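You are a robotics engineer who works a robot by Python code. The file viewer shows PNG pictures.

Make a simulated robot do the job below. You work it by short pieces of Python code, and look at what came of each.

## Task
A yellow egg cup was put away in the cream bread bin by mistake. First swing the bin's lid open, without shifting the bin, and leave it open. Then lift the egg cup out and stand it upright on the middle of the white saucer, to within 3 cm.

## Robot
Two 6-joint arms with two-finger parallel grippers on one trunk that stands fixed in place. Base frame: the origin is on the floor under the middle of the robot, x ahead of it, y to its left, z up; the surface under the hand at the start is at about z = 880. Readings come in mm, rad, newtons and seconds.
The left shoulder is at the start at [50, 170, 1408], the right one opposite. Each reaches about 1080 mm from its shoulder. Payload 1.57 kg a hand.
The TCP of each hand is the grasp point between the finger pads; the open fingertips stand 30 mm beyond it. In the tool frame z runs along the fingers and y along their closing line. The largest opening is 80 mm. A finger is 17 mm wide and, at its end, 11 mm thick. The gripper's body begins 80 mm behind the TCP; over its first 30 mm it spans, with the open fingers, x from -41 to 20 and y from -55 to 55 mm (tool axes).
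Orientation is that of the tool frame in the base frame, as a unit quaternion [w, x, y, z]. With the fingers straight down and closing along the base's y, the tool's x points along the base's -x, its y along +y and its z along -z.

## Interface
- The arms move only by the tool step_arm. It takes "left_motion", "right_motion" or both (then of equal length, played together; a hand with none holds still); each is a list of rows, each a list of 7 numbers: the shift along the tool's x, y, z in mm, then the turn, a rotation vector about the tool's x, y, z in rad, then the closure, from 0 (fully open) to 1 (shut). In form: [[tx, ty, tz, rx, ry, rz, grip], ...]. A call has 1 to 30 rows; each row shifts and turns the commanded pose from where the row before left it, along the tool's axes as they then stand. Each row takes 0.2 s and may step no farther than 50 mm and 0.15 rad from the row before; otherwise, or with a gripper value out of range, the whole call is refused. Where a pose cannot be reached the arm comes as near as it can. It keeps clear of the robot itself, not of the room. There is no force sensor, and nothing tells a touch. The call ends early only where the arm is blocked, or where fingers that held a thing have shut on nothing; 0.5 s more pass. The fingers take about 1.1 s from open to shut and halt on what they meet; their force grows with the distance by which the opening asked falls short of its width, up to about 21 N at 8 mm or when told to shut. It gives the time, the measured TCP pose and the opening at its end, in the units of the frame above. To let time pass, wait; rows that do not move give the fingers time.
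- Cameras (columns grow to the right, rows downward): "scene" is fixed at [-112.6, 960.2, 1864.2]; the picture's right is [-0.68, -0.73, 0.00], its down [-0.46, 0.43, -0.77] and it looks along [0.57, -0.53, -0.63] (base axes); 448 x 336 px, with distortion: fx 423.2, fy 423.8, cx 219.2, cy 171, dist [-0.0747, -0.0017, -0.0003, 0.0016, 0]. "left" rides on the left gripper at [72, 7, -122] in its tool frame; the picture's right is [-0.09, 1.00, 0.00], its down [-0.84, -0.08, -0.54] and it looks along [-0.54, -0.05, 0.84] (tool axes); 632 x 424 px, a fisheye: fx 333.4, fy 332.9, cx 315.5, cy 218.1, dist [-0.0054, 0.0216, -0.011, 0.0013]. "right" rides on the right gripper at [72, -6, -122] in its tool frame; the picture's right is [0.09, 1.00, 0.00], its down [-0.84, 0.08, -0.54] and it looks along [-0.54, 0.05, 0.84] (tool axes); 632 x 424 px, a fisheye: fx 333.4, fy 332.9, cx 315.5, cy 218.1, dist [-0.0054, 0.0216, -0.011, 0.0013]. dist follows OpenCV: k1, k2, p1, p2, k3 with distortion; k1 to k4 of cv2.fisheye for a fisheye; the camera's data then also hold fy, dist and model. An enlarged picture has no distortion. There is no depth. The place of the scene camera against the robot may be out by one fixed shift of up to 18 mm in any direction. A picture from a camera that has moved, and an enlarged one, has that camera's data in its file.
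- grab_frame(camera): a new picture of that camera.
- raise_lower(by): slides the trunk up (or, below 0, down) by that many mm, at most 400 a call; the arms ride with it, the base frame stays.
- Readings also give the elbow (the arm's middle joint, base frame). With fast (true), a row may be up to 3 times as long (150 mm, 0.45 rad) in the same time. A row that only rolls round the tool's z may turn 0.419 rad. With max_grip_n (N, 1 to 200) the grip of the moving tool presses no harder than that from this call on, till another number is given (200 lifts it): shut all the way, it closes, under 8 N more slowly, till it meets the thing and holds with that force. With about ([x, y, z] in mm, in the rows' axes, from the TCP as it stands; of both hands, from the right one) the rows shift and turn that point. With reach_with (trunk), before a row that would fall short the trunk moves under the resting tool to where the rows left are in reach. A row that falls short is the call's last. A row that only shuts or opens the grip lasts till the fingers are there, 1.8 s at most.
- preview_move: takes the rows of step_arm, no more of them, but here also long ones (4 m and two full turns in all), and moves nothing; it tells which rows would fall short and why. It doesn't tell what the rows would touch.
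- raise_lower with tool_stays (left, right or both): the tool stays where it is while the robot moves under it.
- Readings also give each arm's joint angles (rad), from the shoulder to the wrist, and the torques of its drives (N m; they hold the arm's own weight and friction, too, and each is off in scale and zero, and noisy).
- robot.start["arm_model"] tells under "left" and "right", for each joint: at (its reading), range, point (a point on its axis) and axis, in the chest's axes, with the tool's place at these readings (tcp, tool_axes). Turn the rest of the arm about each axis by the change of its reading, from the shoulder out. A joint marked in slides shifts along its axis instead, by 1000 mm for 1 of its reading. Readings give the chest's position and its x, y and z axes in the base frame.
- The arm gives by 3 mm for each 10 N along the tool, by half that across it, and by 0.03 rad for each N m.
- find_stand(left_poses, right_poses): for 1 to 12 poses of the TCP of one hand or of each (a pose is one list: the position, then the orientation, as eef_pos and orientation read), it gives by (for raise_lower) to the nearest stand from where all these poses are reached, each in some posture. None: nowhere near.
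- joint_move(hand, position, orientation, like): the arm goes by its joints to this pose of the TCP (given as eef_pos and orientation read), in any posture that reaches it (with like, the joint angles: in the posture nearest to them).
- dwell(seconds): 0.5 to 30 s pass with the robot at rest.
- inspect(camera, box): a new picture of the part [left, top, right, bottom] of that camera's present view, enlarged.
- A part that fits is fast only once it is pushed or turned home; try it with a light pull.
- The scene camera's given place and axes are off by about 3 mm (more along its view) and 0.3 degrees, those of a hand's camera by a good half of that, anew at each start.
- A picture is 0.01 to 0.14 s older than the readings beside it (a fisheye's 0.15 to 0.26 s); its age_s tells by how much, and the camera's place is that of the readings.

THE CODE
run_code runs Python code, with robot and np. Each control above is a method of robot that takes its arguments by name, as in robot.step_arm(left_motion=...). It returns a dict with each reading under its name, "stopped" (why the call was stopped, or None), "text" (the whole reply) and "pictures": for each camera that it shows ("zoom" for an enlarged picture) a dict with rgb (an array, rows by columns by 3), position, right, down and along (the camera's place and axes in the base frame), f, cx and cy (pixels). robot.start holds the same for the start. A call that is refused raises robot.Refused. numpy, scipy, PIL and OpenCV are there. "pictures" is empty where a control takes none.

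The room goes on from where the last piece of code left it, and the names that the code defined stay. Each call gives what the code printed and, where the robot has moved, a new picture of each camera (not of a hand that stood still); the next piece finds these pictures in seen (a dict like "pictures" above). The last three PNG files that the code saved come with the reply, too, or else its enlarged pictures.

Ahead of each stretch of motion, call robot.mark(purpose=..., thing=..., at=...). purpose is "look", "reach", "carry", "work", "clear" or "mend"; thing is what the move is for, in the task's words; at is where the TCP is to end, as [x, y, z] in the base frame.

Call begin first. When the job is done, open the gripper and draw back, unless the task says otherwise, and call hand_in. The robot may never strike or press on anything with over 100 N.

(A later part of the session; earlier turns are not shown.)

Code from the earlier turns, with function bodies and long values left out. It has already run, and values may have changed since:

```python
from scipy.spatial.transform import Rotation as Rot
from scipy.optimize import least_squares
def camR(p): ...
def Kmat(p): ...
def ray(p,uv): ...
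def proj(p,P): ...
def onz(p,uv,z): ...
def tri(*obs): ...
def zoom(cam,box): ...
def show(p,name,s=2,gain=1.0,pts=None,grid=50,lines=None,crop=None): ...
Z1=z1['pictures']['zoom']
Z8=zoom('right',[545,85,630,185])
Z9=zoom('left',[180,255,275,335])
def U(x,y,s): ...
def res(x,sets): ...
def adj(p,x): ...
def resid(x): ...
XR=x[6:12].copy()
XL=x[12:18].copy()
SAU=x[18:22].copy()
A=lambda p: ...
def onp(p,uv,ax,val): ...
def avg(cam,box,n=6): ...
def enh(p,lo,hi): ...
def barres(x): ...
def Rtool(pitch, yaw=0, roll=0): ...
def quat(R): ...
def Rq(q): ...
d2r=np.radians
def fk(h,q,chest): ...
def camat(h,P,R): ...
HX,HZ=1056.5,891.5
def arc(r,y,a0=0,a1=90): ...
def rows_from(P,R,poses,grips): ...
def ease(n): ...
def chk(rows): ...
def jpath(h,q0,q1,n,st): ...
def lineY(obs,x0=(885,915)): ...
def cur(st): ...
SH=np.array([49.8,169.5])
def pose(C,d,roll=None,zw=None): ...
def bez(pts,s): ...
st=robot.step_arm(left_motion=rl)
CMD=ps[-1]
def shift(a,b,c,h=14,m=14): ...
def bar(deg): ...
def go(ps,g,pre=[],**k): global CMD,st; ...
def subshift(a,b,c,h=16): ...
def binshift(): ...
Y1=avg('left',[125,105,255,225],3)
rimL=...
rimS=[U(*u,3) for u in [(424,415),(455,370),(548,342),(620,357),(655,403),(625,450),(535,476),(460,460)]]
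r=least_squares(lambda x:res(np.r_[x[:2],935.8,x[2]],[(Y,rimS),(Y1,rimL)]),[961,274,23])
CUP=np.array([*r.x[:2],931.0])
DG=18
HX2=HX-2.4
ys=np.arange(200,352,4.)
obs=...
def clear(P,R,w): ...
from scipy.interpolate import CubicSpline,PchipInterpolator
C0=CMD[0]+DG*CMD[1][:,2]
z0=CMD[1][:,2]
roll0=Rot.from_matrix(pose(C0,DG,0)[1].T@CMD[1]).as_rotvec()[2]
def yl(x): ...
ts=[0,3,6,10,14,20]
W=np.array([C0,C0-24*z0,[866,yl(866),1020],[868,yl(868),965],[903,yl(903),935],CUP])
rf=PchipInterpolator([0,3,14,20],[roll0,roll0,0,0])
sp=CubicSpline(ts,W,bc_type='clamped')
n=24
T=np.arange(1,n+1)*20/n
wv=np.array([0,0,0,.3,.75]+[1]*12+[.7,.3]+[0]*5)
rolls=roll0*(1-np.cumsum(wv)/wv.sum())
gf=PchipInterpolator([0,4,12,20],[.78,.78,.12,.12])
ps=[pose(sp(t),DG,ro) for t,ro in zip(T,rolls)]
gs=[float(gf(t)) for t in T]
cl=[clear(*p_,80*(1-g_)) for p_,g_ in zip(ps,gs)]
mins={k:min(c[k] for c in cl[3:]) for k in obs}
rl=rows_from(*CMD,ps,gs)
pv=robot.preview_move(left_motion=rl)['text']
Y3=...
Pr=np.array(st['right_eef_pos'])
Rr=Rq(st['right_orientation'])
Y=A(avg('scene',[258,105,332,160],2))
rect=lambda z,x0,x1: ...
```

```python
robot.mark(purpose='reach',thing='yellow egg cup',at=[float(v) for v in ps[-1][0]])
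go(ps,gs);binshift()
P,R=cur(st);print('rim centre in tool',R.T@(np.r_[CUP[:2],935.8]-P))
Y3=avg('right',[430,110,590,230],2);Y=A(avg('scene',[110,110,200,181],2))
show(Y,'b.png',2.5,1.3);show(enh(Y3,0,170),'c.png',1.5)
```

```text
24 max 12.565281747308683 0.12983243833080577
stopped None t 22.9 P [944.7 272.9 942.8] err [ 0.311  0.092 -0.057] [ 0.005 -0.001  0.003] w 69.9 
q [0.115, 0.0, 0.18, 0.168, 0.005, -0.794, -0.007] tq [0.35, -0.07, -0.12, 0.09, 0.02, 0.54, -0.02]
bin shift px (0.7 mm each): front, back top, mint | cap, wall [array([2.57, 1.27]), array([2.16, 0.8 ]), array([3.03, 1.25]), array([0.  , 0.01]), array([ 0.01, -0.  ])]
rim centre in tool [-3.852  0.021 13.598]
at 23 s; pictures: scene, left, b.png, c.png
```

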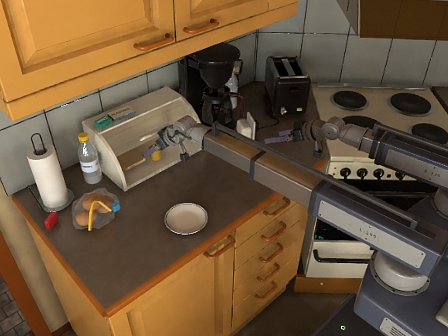

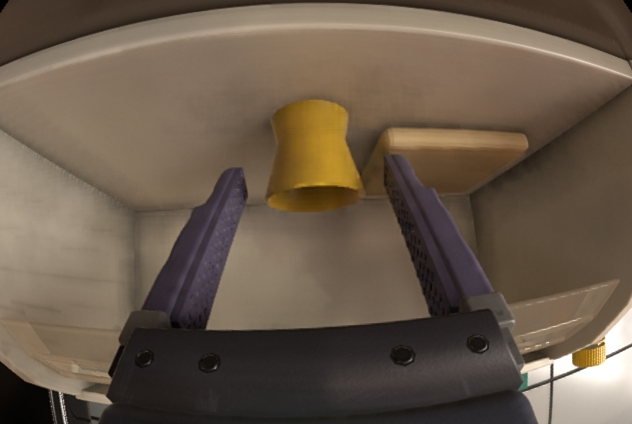

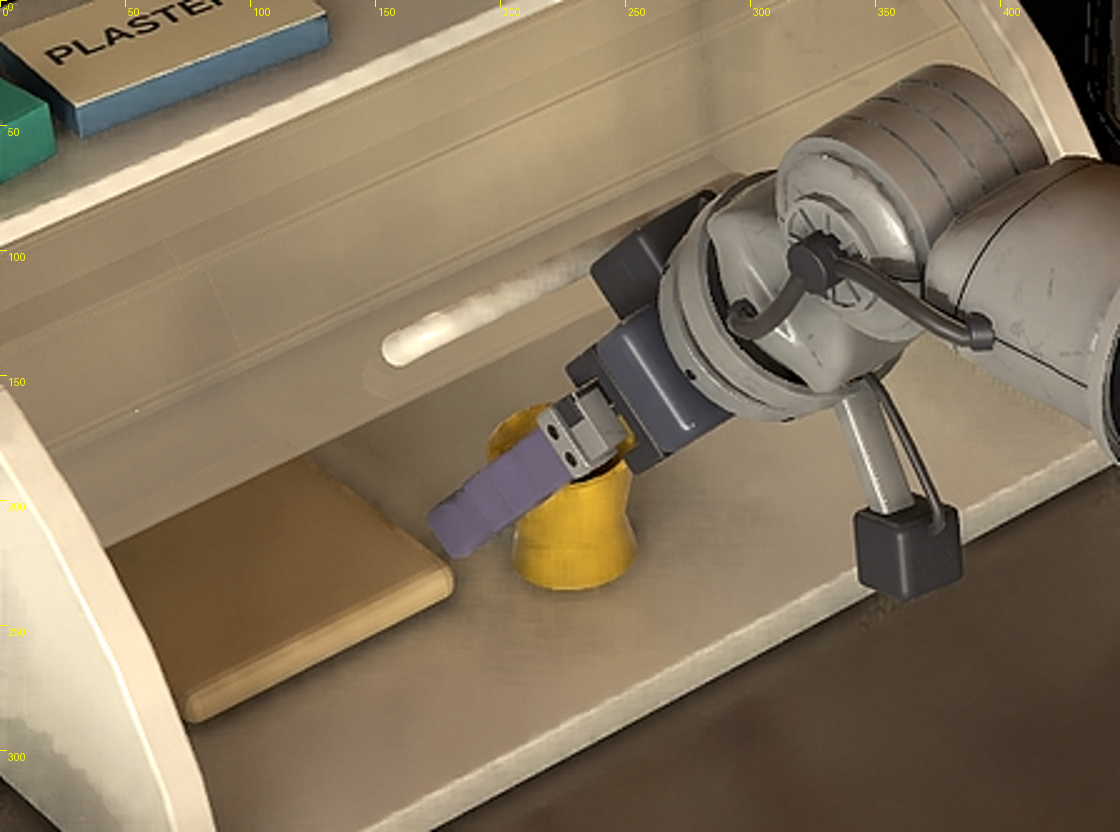

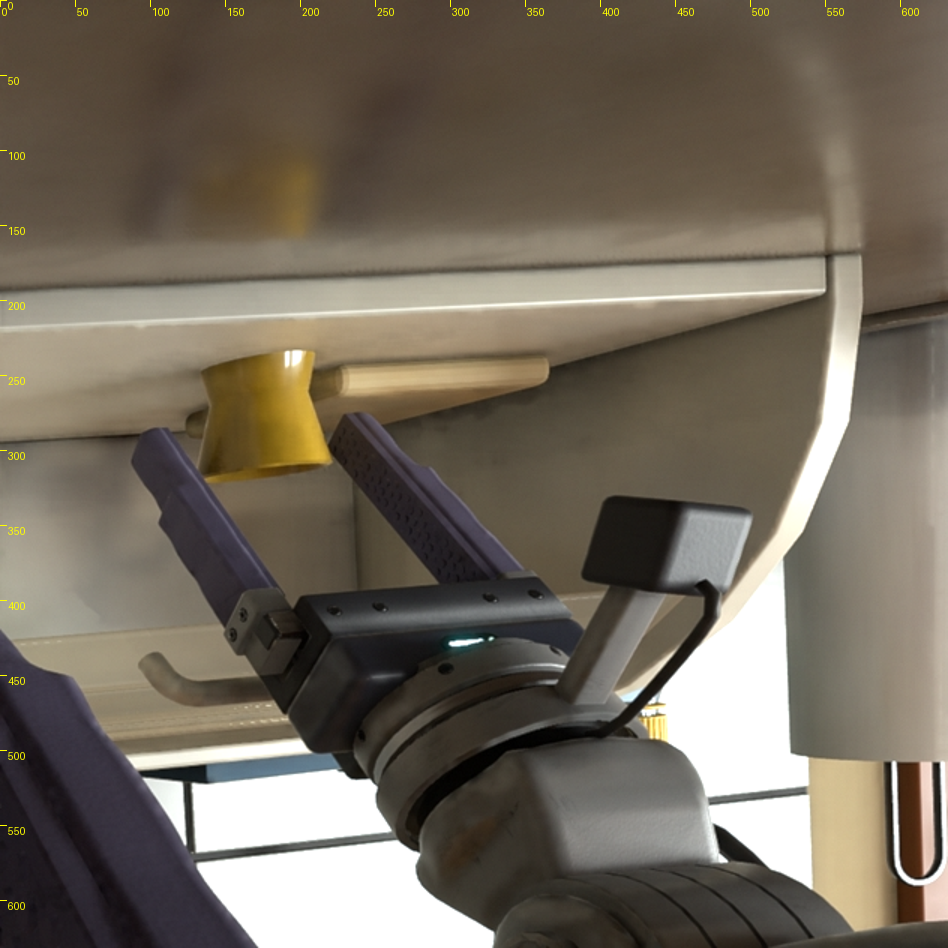

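```python
go([CMD],1.0,max_grip_n=10)
il=[U(*u,1.5) for u in [(400,320),(520,340),(590,390),(620,460),(600,520),(540,562),(450,576),(350,552),(290,510)]]
ir=[U(*u,1.5) for u in [(460,398),(510,440),(505,510),(450,600),(360,650),(280,655),(220,610),(235,530),(310,445),(390,405)]]
r=least_squares(res,[637,393,885,40],args=([(adj(Z8,XR),ir),(adj(Z9,XL),il)],));print('saucer floor',r.x,np.abs(r.fun).max())
Y=A(avg('scene',[150,190,223,245],3))
circ=lambda c,r_:np.array([[c[0]+r_*np.cos(t),c[1]+r_*np.sin(t),c[2]] for t in np.linspace(0,2*np.pi,25)])
show(Y,'b.png',3,1.2,pts=np.vstack([circ(SAU[:3],SAU[3]),circ(r.x[:3],r.x[3])]));YS=Y
G0=avg('left',[235,80,395,230],2);show(G0,'a.png',1.5,1.3)
```

```text
1 max 0.0 0.0
stopped None t 25.6 P [943.9 272.7 942.1] err [-0.489 -0.108 -0.757] [-0.     0.001  0.001] w 46.7 
q [0.115, 0.0, 0.18, 0.166, 0.007, -0.794, -0.007] tq [0.31, -0.06, -0.24, 0.25, -0.01, 0.65, 0.0]
saucer floor [637.513 393.258 885.03   37.893] 3.39402763946385
at 26 s; pictures: scene, left, b.png, a.png
```

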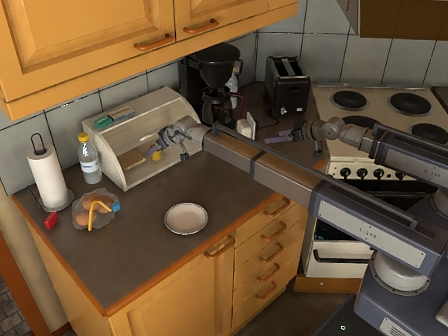

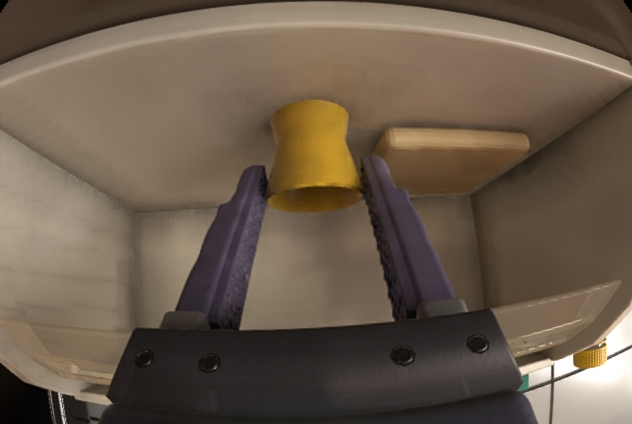

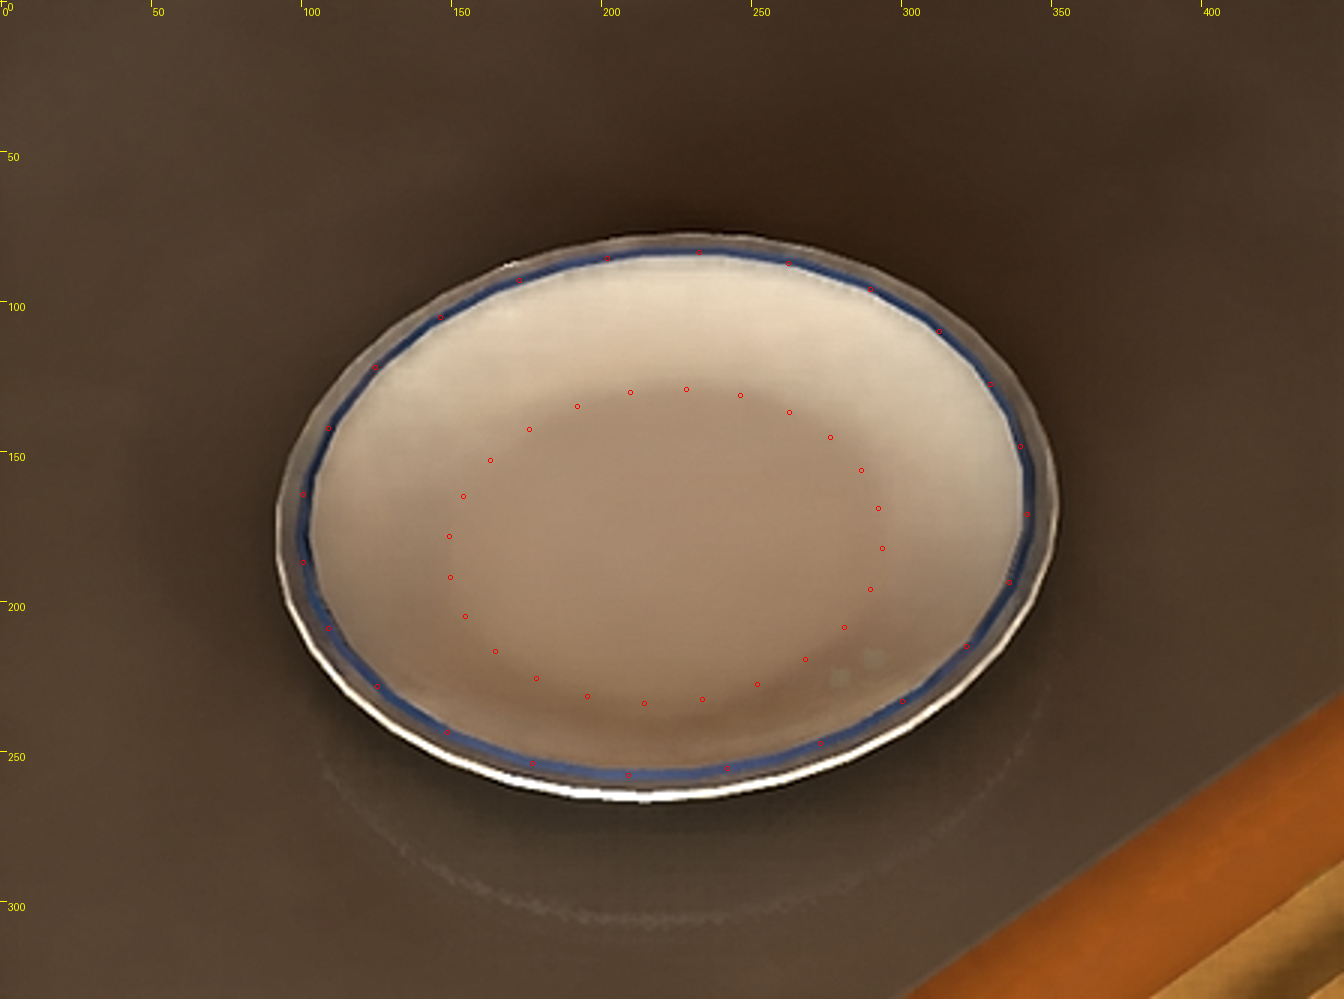

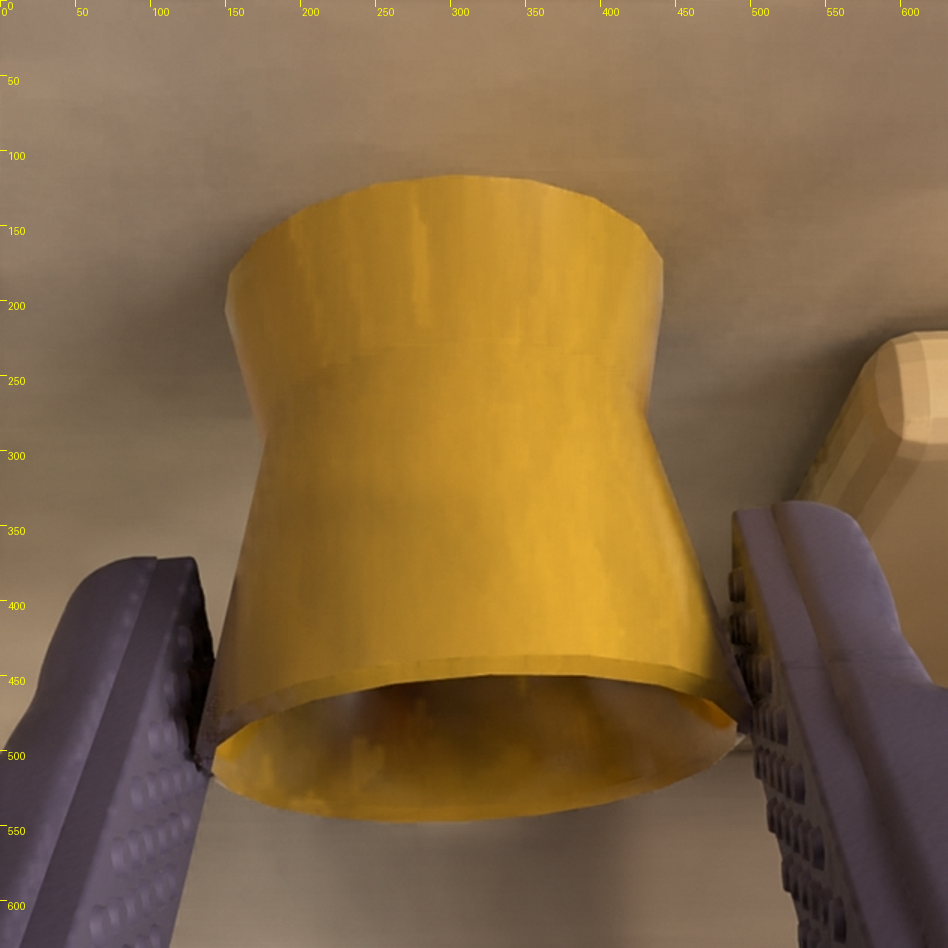

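```python
TG=np.array([637.3,393.1,930.0])
ctrl=[CUP,CUP+[-8,-1,22],CUP+[-80,-4,22],TG+[90,-30,30],TG+[0,0,28],TG]
n=18
Cs=[bez(ctrl,s) for s in 0.5*ease(n)+0.5*np.arange(1,n+1)/n]
ps=[pose(c,DG,0) for c in Cs];ok=True
for c,p_ in zip(Cs,ps):
    k=clear(*p_,47);print(c,k['bar'],k['lid'],round(np.hypot(*(c-TG)[:2])));ok&=min(k['bar'],k['lid'])>6.5
rl=rows_from(*CMD,ps,[1]*n);chk(rl);pv=robot.preview_move(left_motion=rl)['text'];print(pv)
if ok and 'every row' in pv:
    robot.mark(purpose='carry',thing='yellow egg cup',at=[float(v) for v in ps[-1][0]-[0,0,7]])
    go(ps,1.0);binshift()
    G1=avg('left',[235,80,395,230],2);show(G1,'a.png',1.5,1.3)
    Y=A(avg('scene',[150,180,223,240],3));show(Y,'b.png',3,1.2)
```

```text
[954.945 274.103 933.327] 11.3 14.4 339
[950.58  274.125 936.943] 18.0 15.9 335
[942.73  274.81  940.527] 27.6 19.4 328
[930.445 276.839 943.859] 40.5 25.7 315
[913.099 280.924 946.817] 50.2 34.9 298
[890.549 287.605 949.347] 62.8 48.7 274
[863.239 297.075 951.424] 79.2 66.3 245
[832.202 309.072 953.018] 99.3 92.0 212
[798.976 322.895 954.062] 125.2 122.0 176
[765.42  337.515 954.454] 153.8 153.5 140
[733.469 351.768 954.065] 182.6 183.9 105
[704.878 364.576 952.781] 209.2 211.5 73
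[680.986 375.144 950.533] 232.0 234.7 47
[662.557 383.069 947.346] 250.2 252.9 27
[649.704 388.37  943.365] 263.6 265.9 13
[641.926 391.414 938.866] 272.5 274.3 5
[638.224 392.778 934.248] 277.6 278.8 1
[637.3 393.1 930. ] 280.0 280.7 0
18 max 36.38539584336788 0.030007403308145306
every row is in reach
18 max 36.38539584336788 0.030007403308145306
stopped None t 30.1 P [625.3 390.7 942.6] err [-0.227  2.081 -0.257] [ 0.001 -0.001  0.005] w 46.7 
q [0.365, 0.0, 0.037, 0.026, 0.002, -0.794, -0.005] tq [-0.37, -0.06, -0.22, -0.37, -0.1, 0.65, 0.05]
bin shift px (0.7 mm each): front, back top, mint | cap, wall [array([2.36, 1.32]), array([2.16, 0.79]), array([3.03, 1.24]), array([0.01, 0.  ]), array([ 0.01, -0.02])]
at 30 s; pictures: scene, left, a.png, b.png
```

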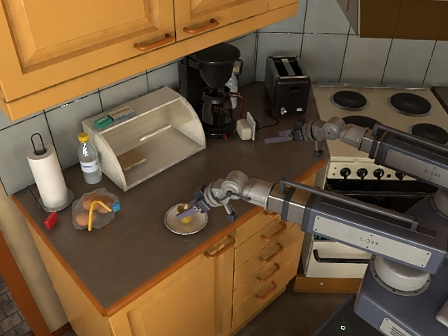

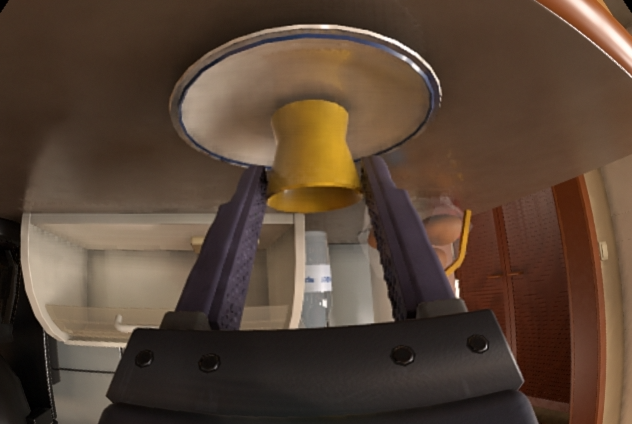

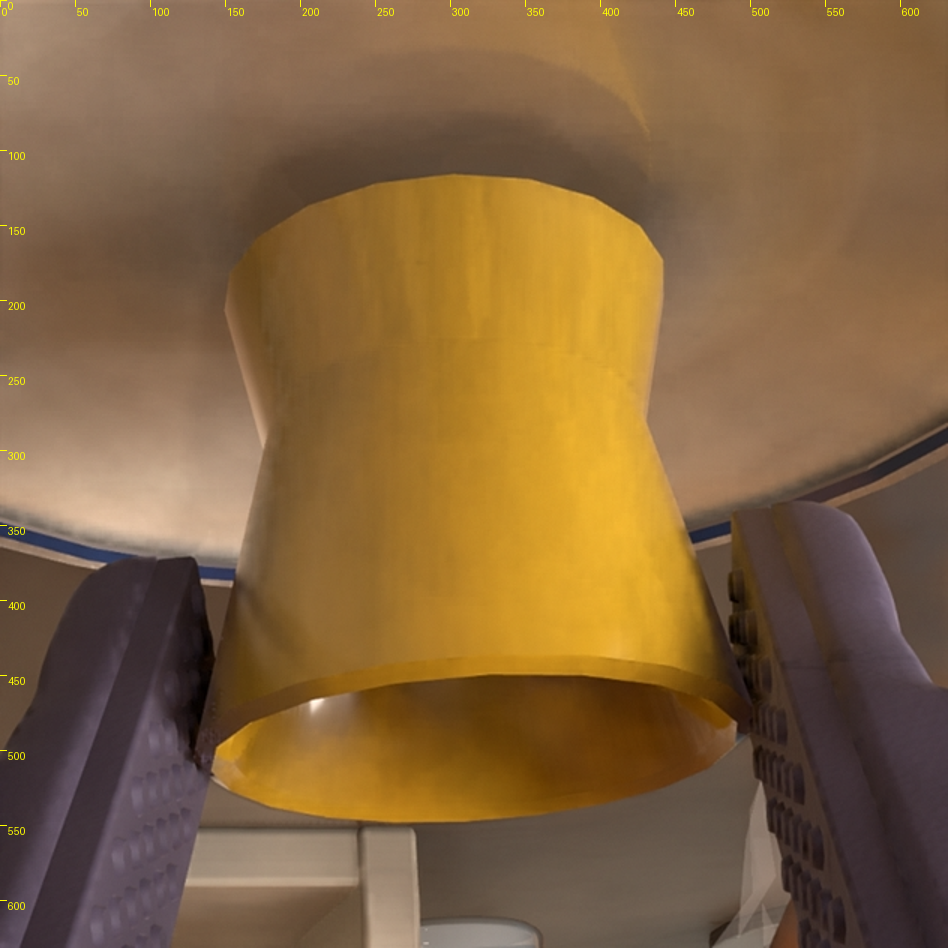

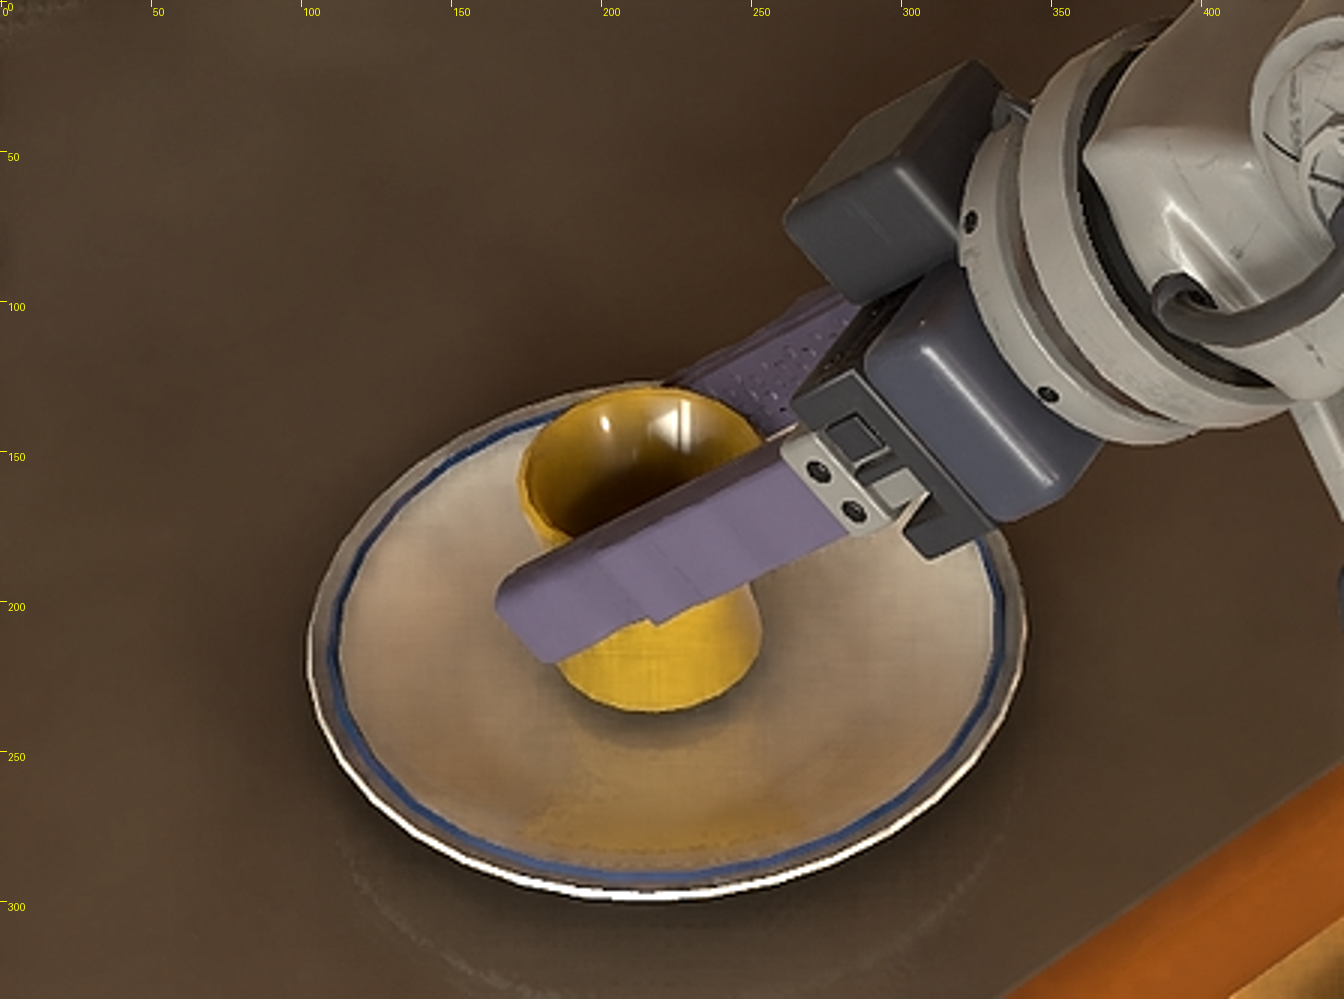

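```python
b0=onz(G1,U(455,174,1.5),891.5);o,d=ray(G1,U(463,49,1.5));m=o+d*np.linalg.norm((b0-o)[:2])/np.linalg.norm(d[:2]);gap=(b0[2]-m[2])/2;print(b0,m,gap)
by=-float(np.clip(gap+0.7,6.5,9.5))
st=robot.raise_lower(by=by);print(by,st['text'])
G2=avg('left',[235,80,395,230],2);show(G2,'a.png',1.5,1.3)
Y=A(avg('scene',[150,180,223,240],3));show(Y,'b.png',3,1.2)
```

```text
[624.891 391.581 891.5  ] [624.427 392.942 879.639] 5.930646193349219
-6.630646193349219 t: 30.8
left_eef_pos: [627.0, 389.7, 937.3]
left_orientation: [0.372, -0.165, 0.911, 0.069]
left_width: 46.7
left_joint angles: [0.365, 0.0, 0.037, 0.026, 0.002, -0.794, -0.007]
left_joint torques: [-0.41, -0.07, 0.41, 0.33, -0.1, 0.62, 0.05]
left_elbow: [386.6, 299.8, 1091.8]
right_eef_pos: [649.4, -55.7, 983.1]
right_orientation: [0.492, 0.001, 0.866, 0.092]
right_width: 80.0
right_joint angles: [-0.19, 0.0, 0.002, 0.017, -0.009, -0.524, 0.195]
right_joint torques: [0.46, -0.15, -0.27, -0.22, 0.1, 0.7, -0.05]
right_elbow: [364.9, -109.3, 1093.5]
trunk travel left (down, up): [-599.0, 371.0]
chest position: [0.1, 0.2, 1093.8]
chest axes: [[1.0, 0.0, -0.0001], [0.0, 1.0, -0.0003], [0.0001, 0.0003, 1.0]]
at 31 s; pictures: scene, right, left, a.png, b.png
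```

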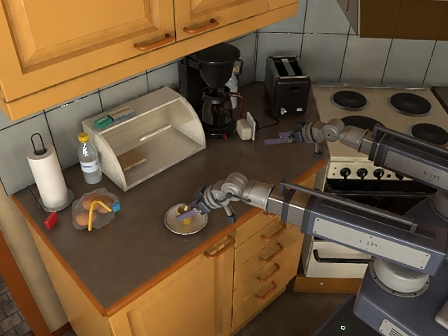

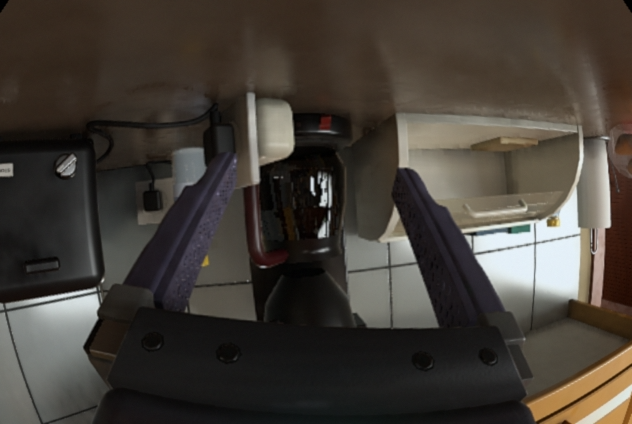

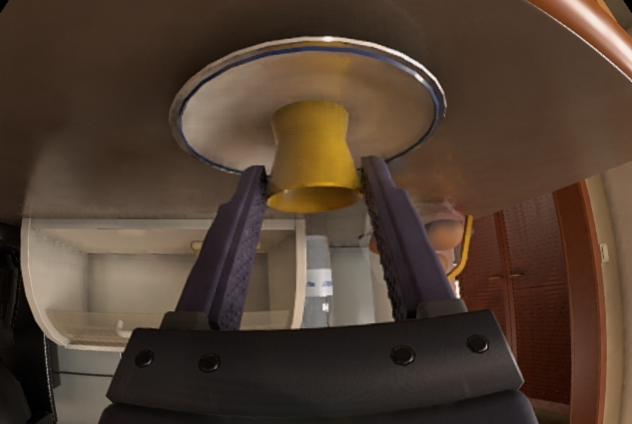

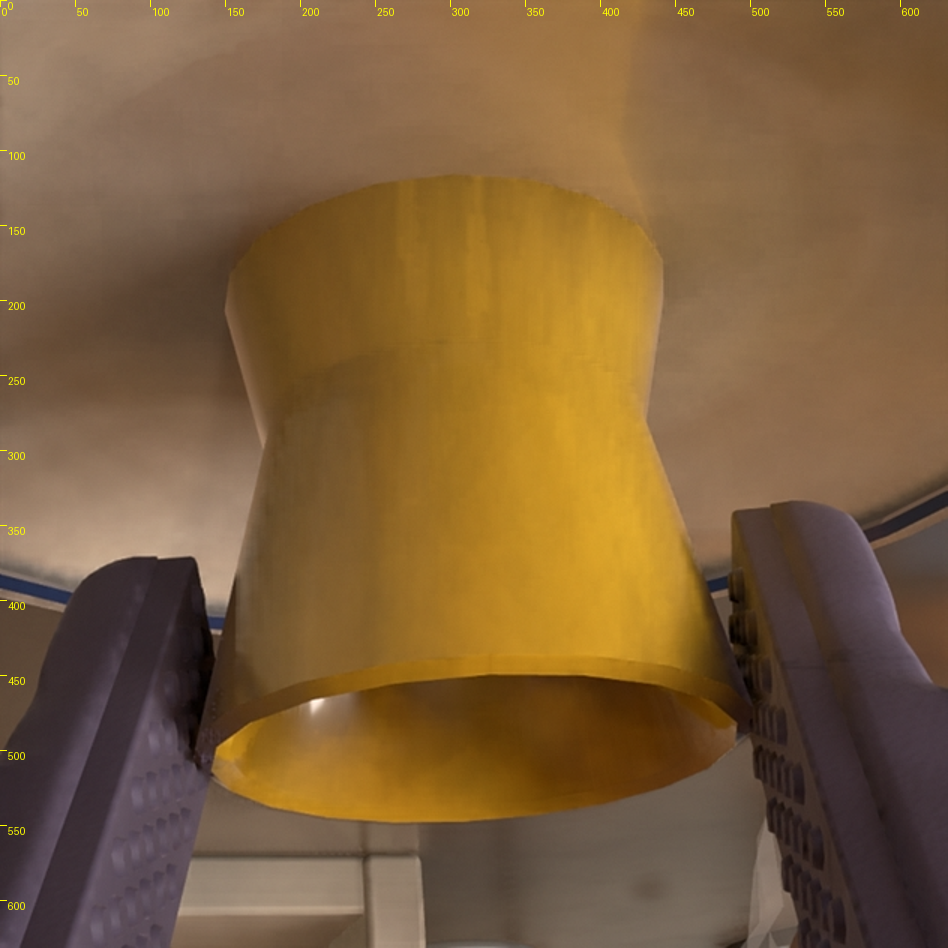

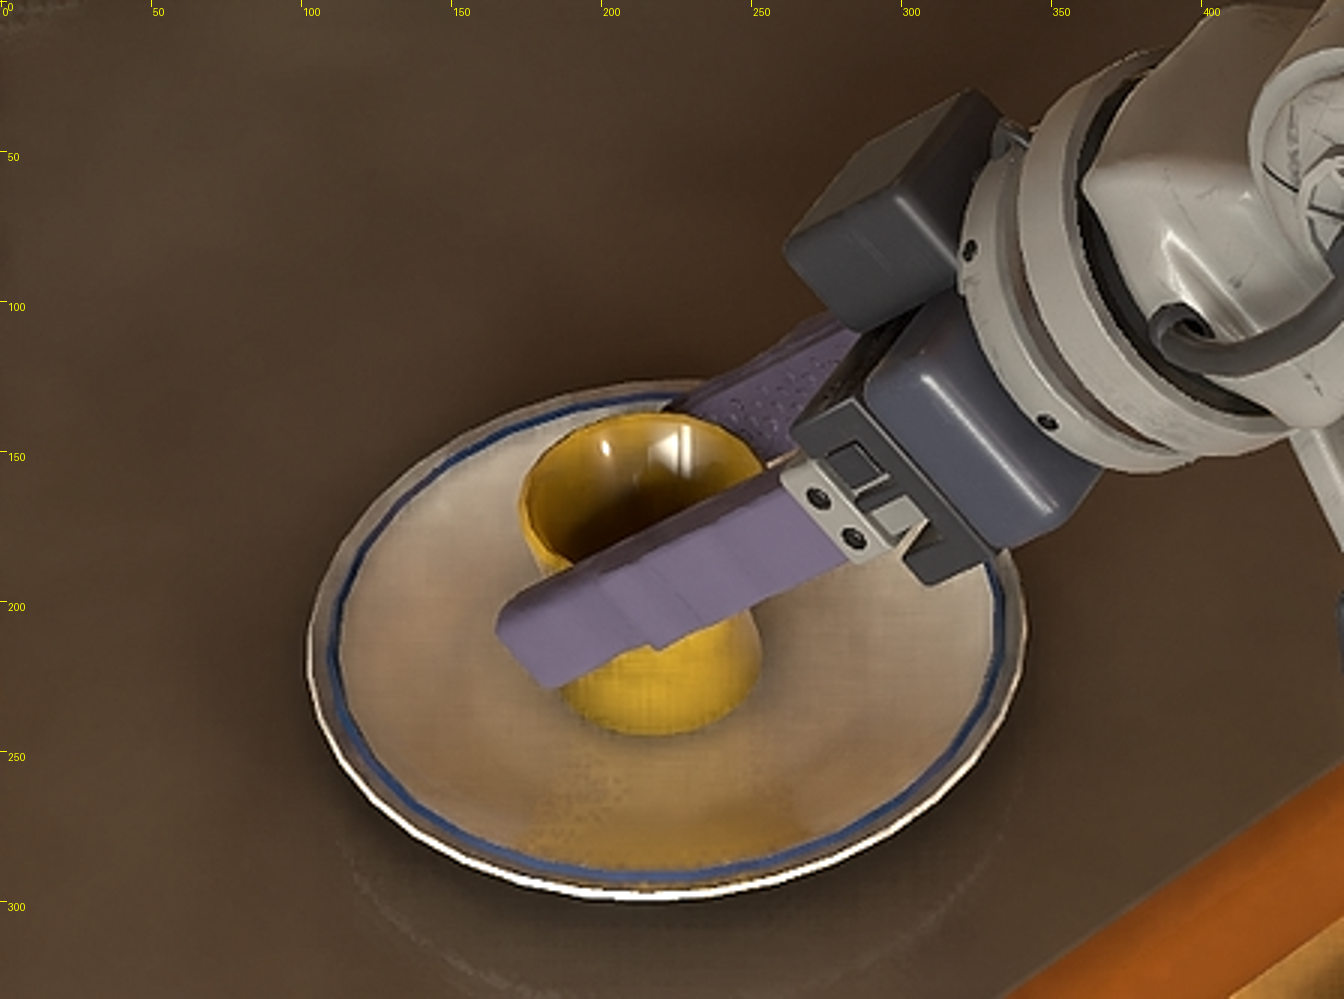

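```python
q0=np.array(st['left_joint angles']);n=10
def sm(t): t=np.clip(t,0,1);return t*t*(3-2*t)
qs=[]
for i in range(n+1):
    q=q0.copy();q[2:4]+=(0.003-q0[2:4])*sm(i/7);q[5]+=(-d2r(15)-q0[5])*sm(i/9);q[0]+=d2r(12)*sm((i-4)/6);qs.append(q)
pp=[fk('left',q,st) for q in qs];print(np.array([p_[0]+30*p_[1][:,2] for p_ in pp]))
CMD=pp[0]
robot.mark(purpose='clear',thing='yellow egg cup',at=[float(v) for v in pp[-1][0]])
go(pp[1:],0.0,pre=[[0,0,0,0,0,0,0.0]]);binshift()
Y=A(avg('scene',[150,180,223,240],3));show(Y,'a.png',3,1.2,pts=np.vstack([circ([637.3,393.1,885.5],20),circ([637.3,393.1,929.8],23.5)]))
Yb=A(avg('scene',[70,75,220,195],3));show(Yb,'b.png',3,1.4)
Y3=avg('right',[385,100,600,260],2);show(Y3,'c.png',2,1.4)
```

```text
[[ 646.458  396.769  916.44 ]
 [ 646.517  396.797  919.669]
 [ 646.699  396.881  928.607]
 [ 646.828  396.953  942.245]
 [ 646.774  396.96   959.398]
 [ 643.137  406.21   978.477]
 [ 634.237  429.391  997.459]
 [ 623.169  459.951 1014.014]
 [ 610.952  490.305 1025.694]
 [ 599.107  512.467 1030.102]
 [ 593.715  520.944 1030.106]]
11 max 34.27696601884123 0.0925460171456123
stopped None t 34.3 P [ 571.6  506.6 1035.7] err [ 2.22   1.394 -2.162] [ 0.005  0.002 -0.007] w 79.7 
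q [0.574, 0.0, 0.005, 0.002, 0.019, -0.262, -0.017] tq [0.42, -0.06, 0.24, 0.22, 0.1, 0.89, -0.04]
bin shift px (0.7 mm each): front, back top, mint | cap, wall [array([2.27, 1.37]), array([2.16, 0.8 ]), array([3.04, 1.24]), array([0.02, 0.01]), array([ 0.01, -0.01])]
at 34 s; pictures: scene, left, a.png, b.png, c.png
```

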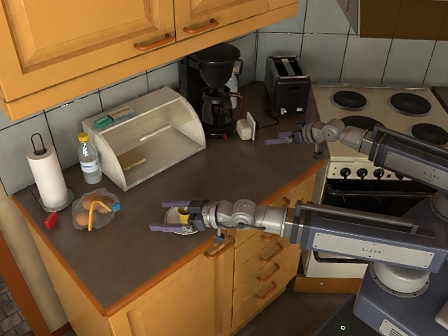

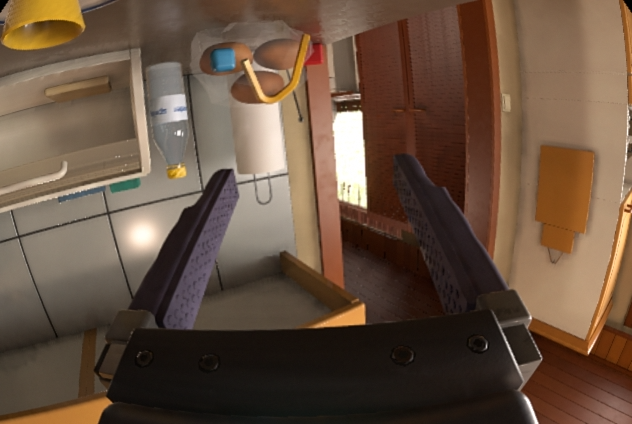

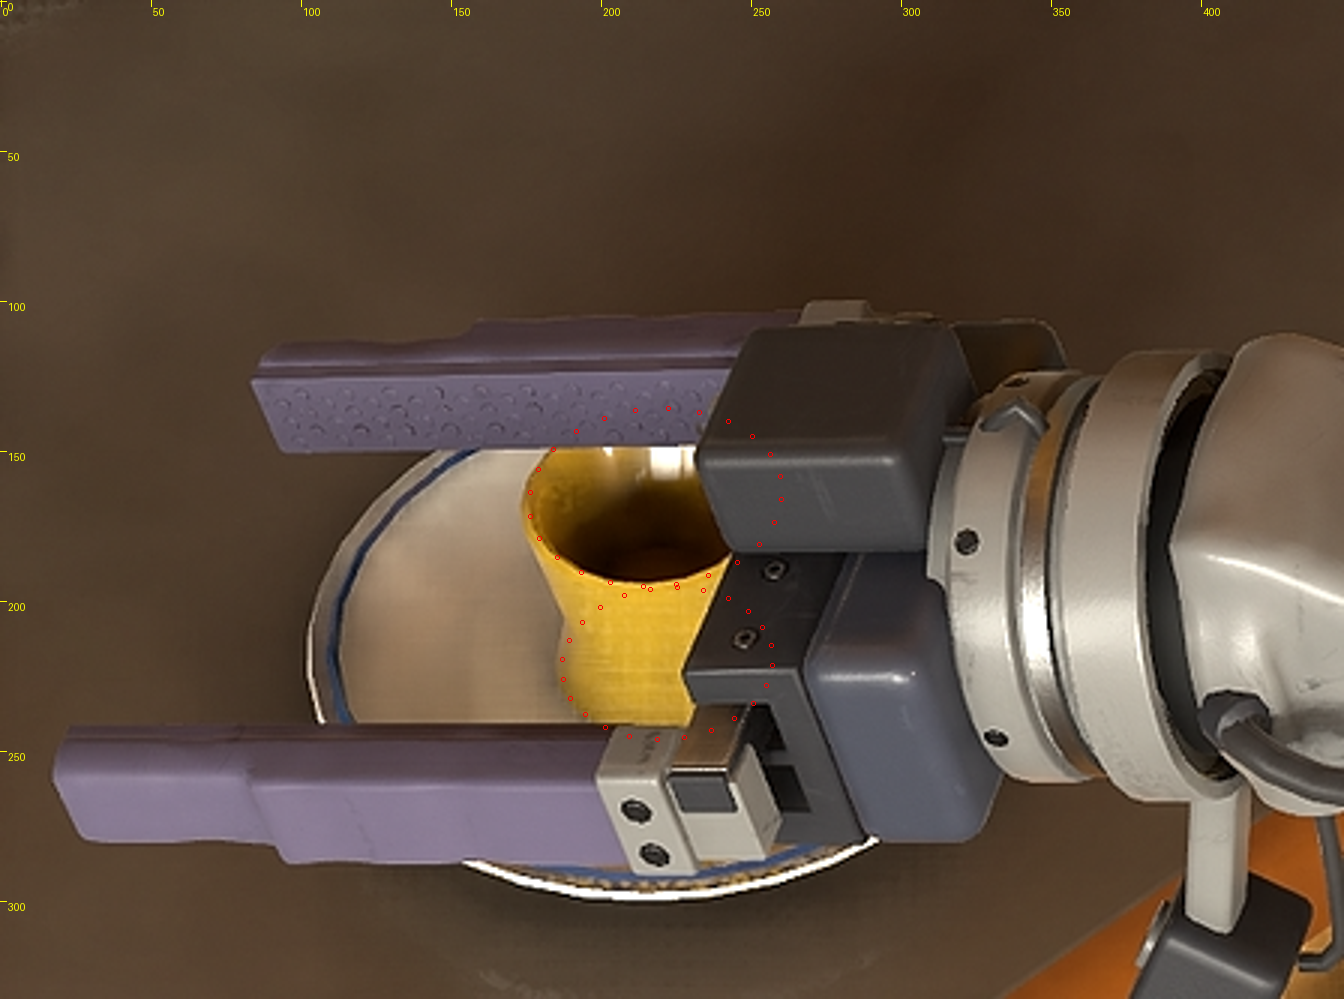

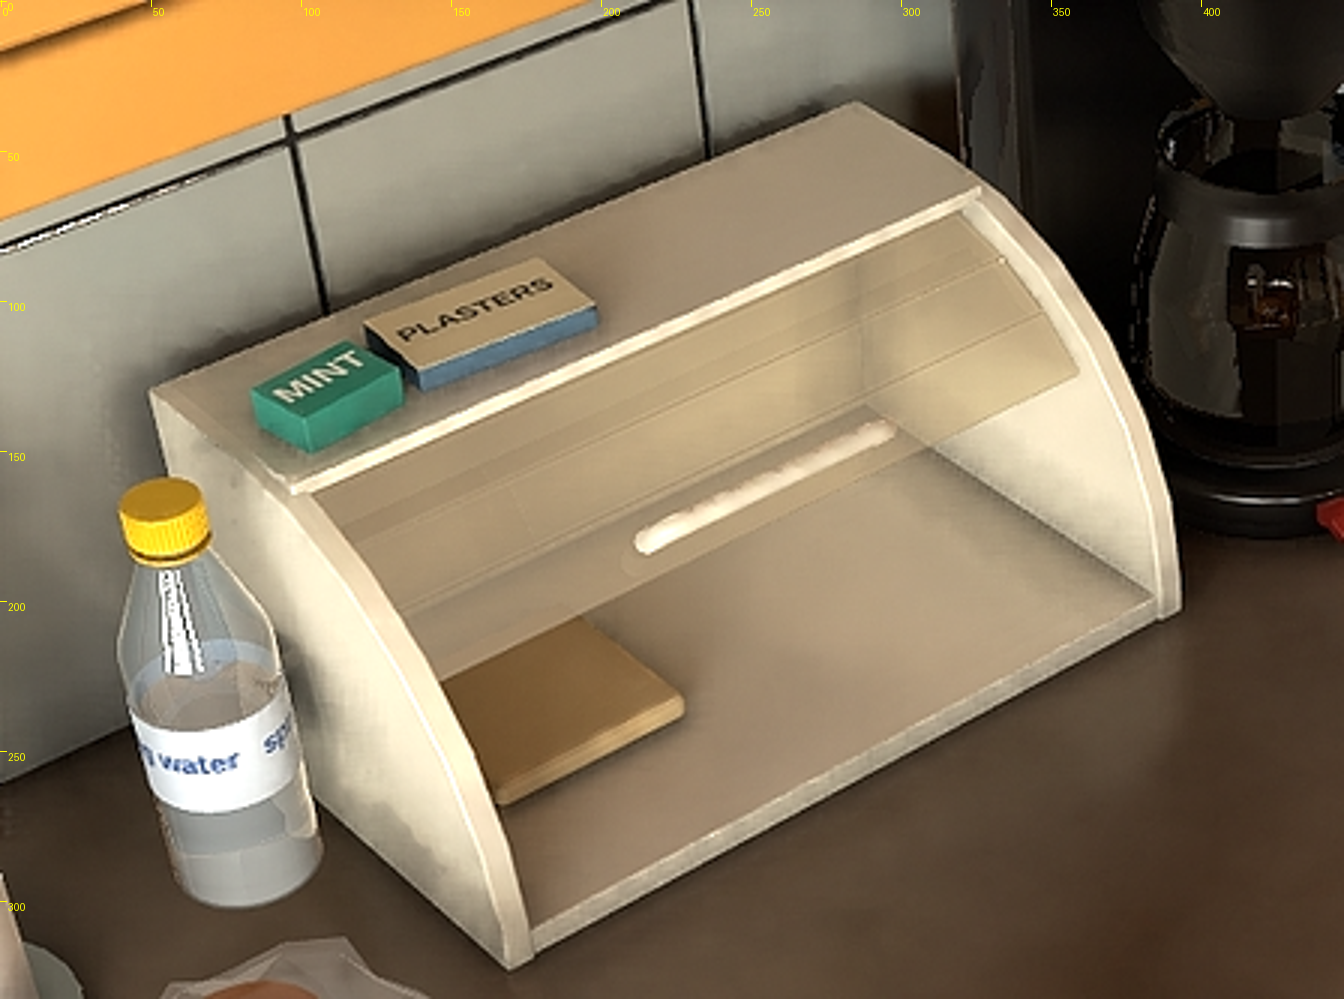

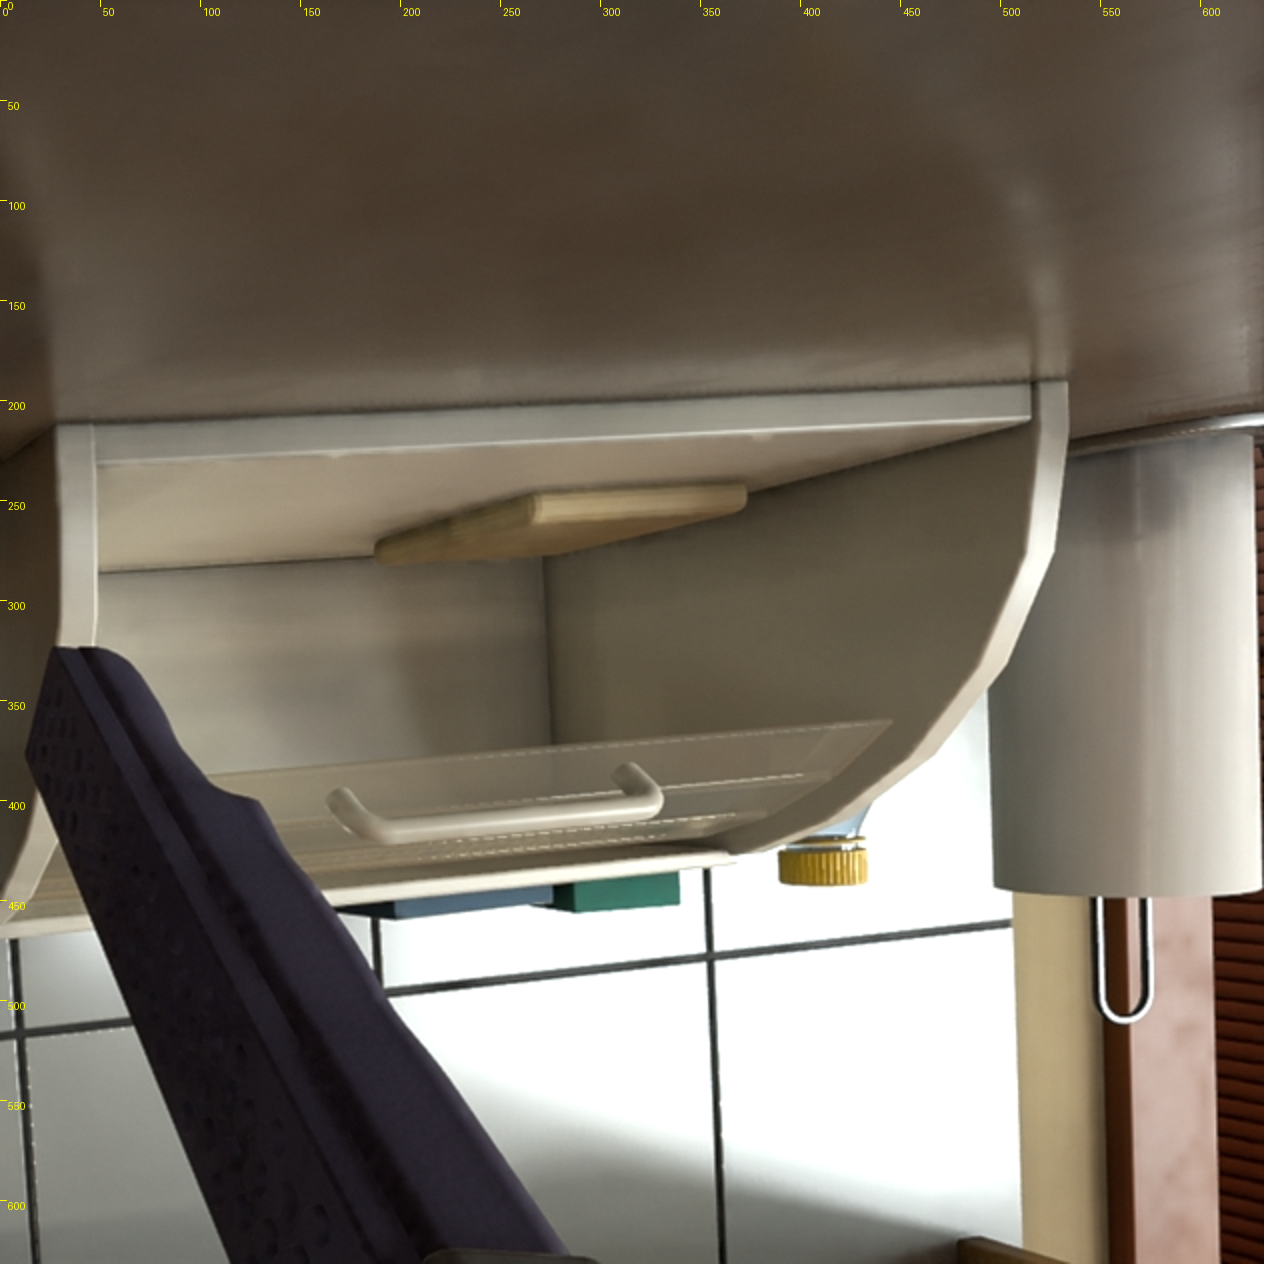

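```python
for e in (onp(Y3,U(893,719,2),1,446),onp(Yb,U(1080,373,3),1,102.5)): print('lid edge',e,'gap',e[2]-891.5,'angle',np.degrees(np.arctan2(e[2]-HZ,HX2-e[0]))-2)
rs=[U(*u,3) for u in [(543,450),(522,505),(540,550),(600,581),(660,586),(720,568)]]
r=least_squares(lambda x:res(np.r_[x,929.8,23.5],[(Y,rs)]),[637,393]);print('cup',r.x,'off centre',np.linalg.norm(r.x-SAU[:2]))
print('bin corners moved',onz(Yb,U(510,970,3),879.5)-onz(A(Z1),U(505,968,3),879.5),onz(Yb,U(1181,610,3),879.5)-onz(A(Z1),U(1176,608,3),879.5))
```

```text
lid edge [940.429 446.    993.459] gap 101.958769232284 angle 39.89093609323939
lid edge [938.835 102.5   993.42 ] gap 101.9201685906603 angle 39.484002613773264
cup [638.308 394.229] off centre 1.6596999887549042
bin corners moved [-2.462 -0.84   0.   ] [-2.795 -0.677  0.   ]
at 34 s; pictures: none, as the robot has not moved
```

Request:
hand_in()

```text
Handed in.
```

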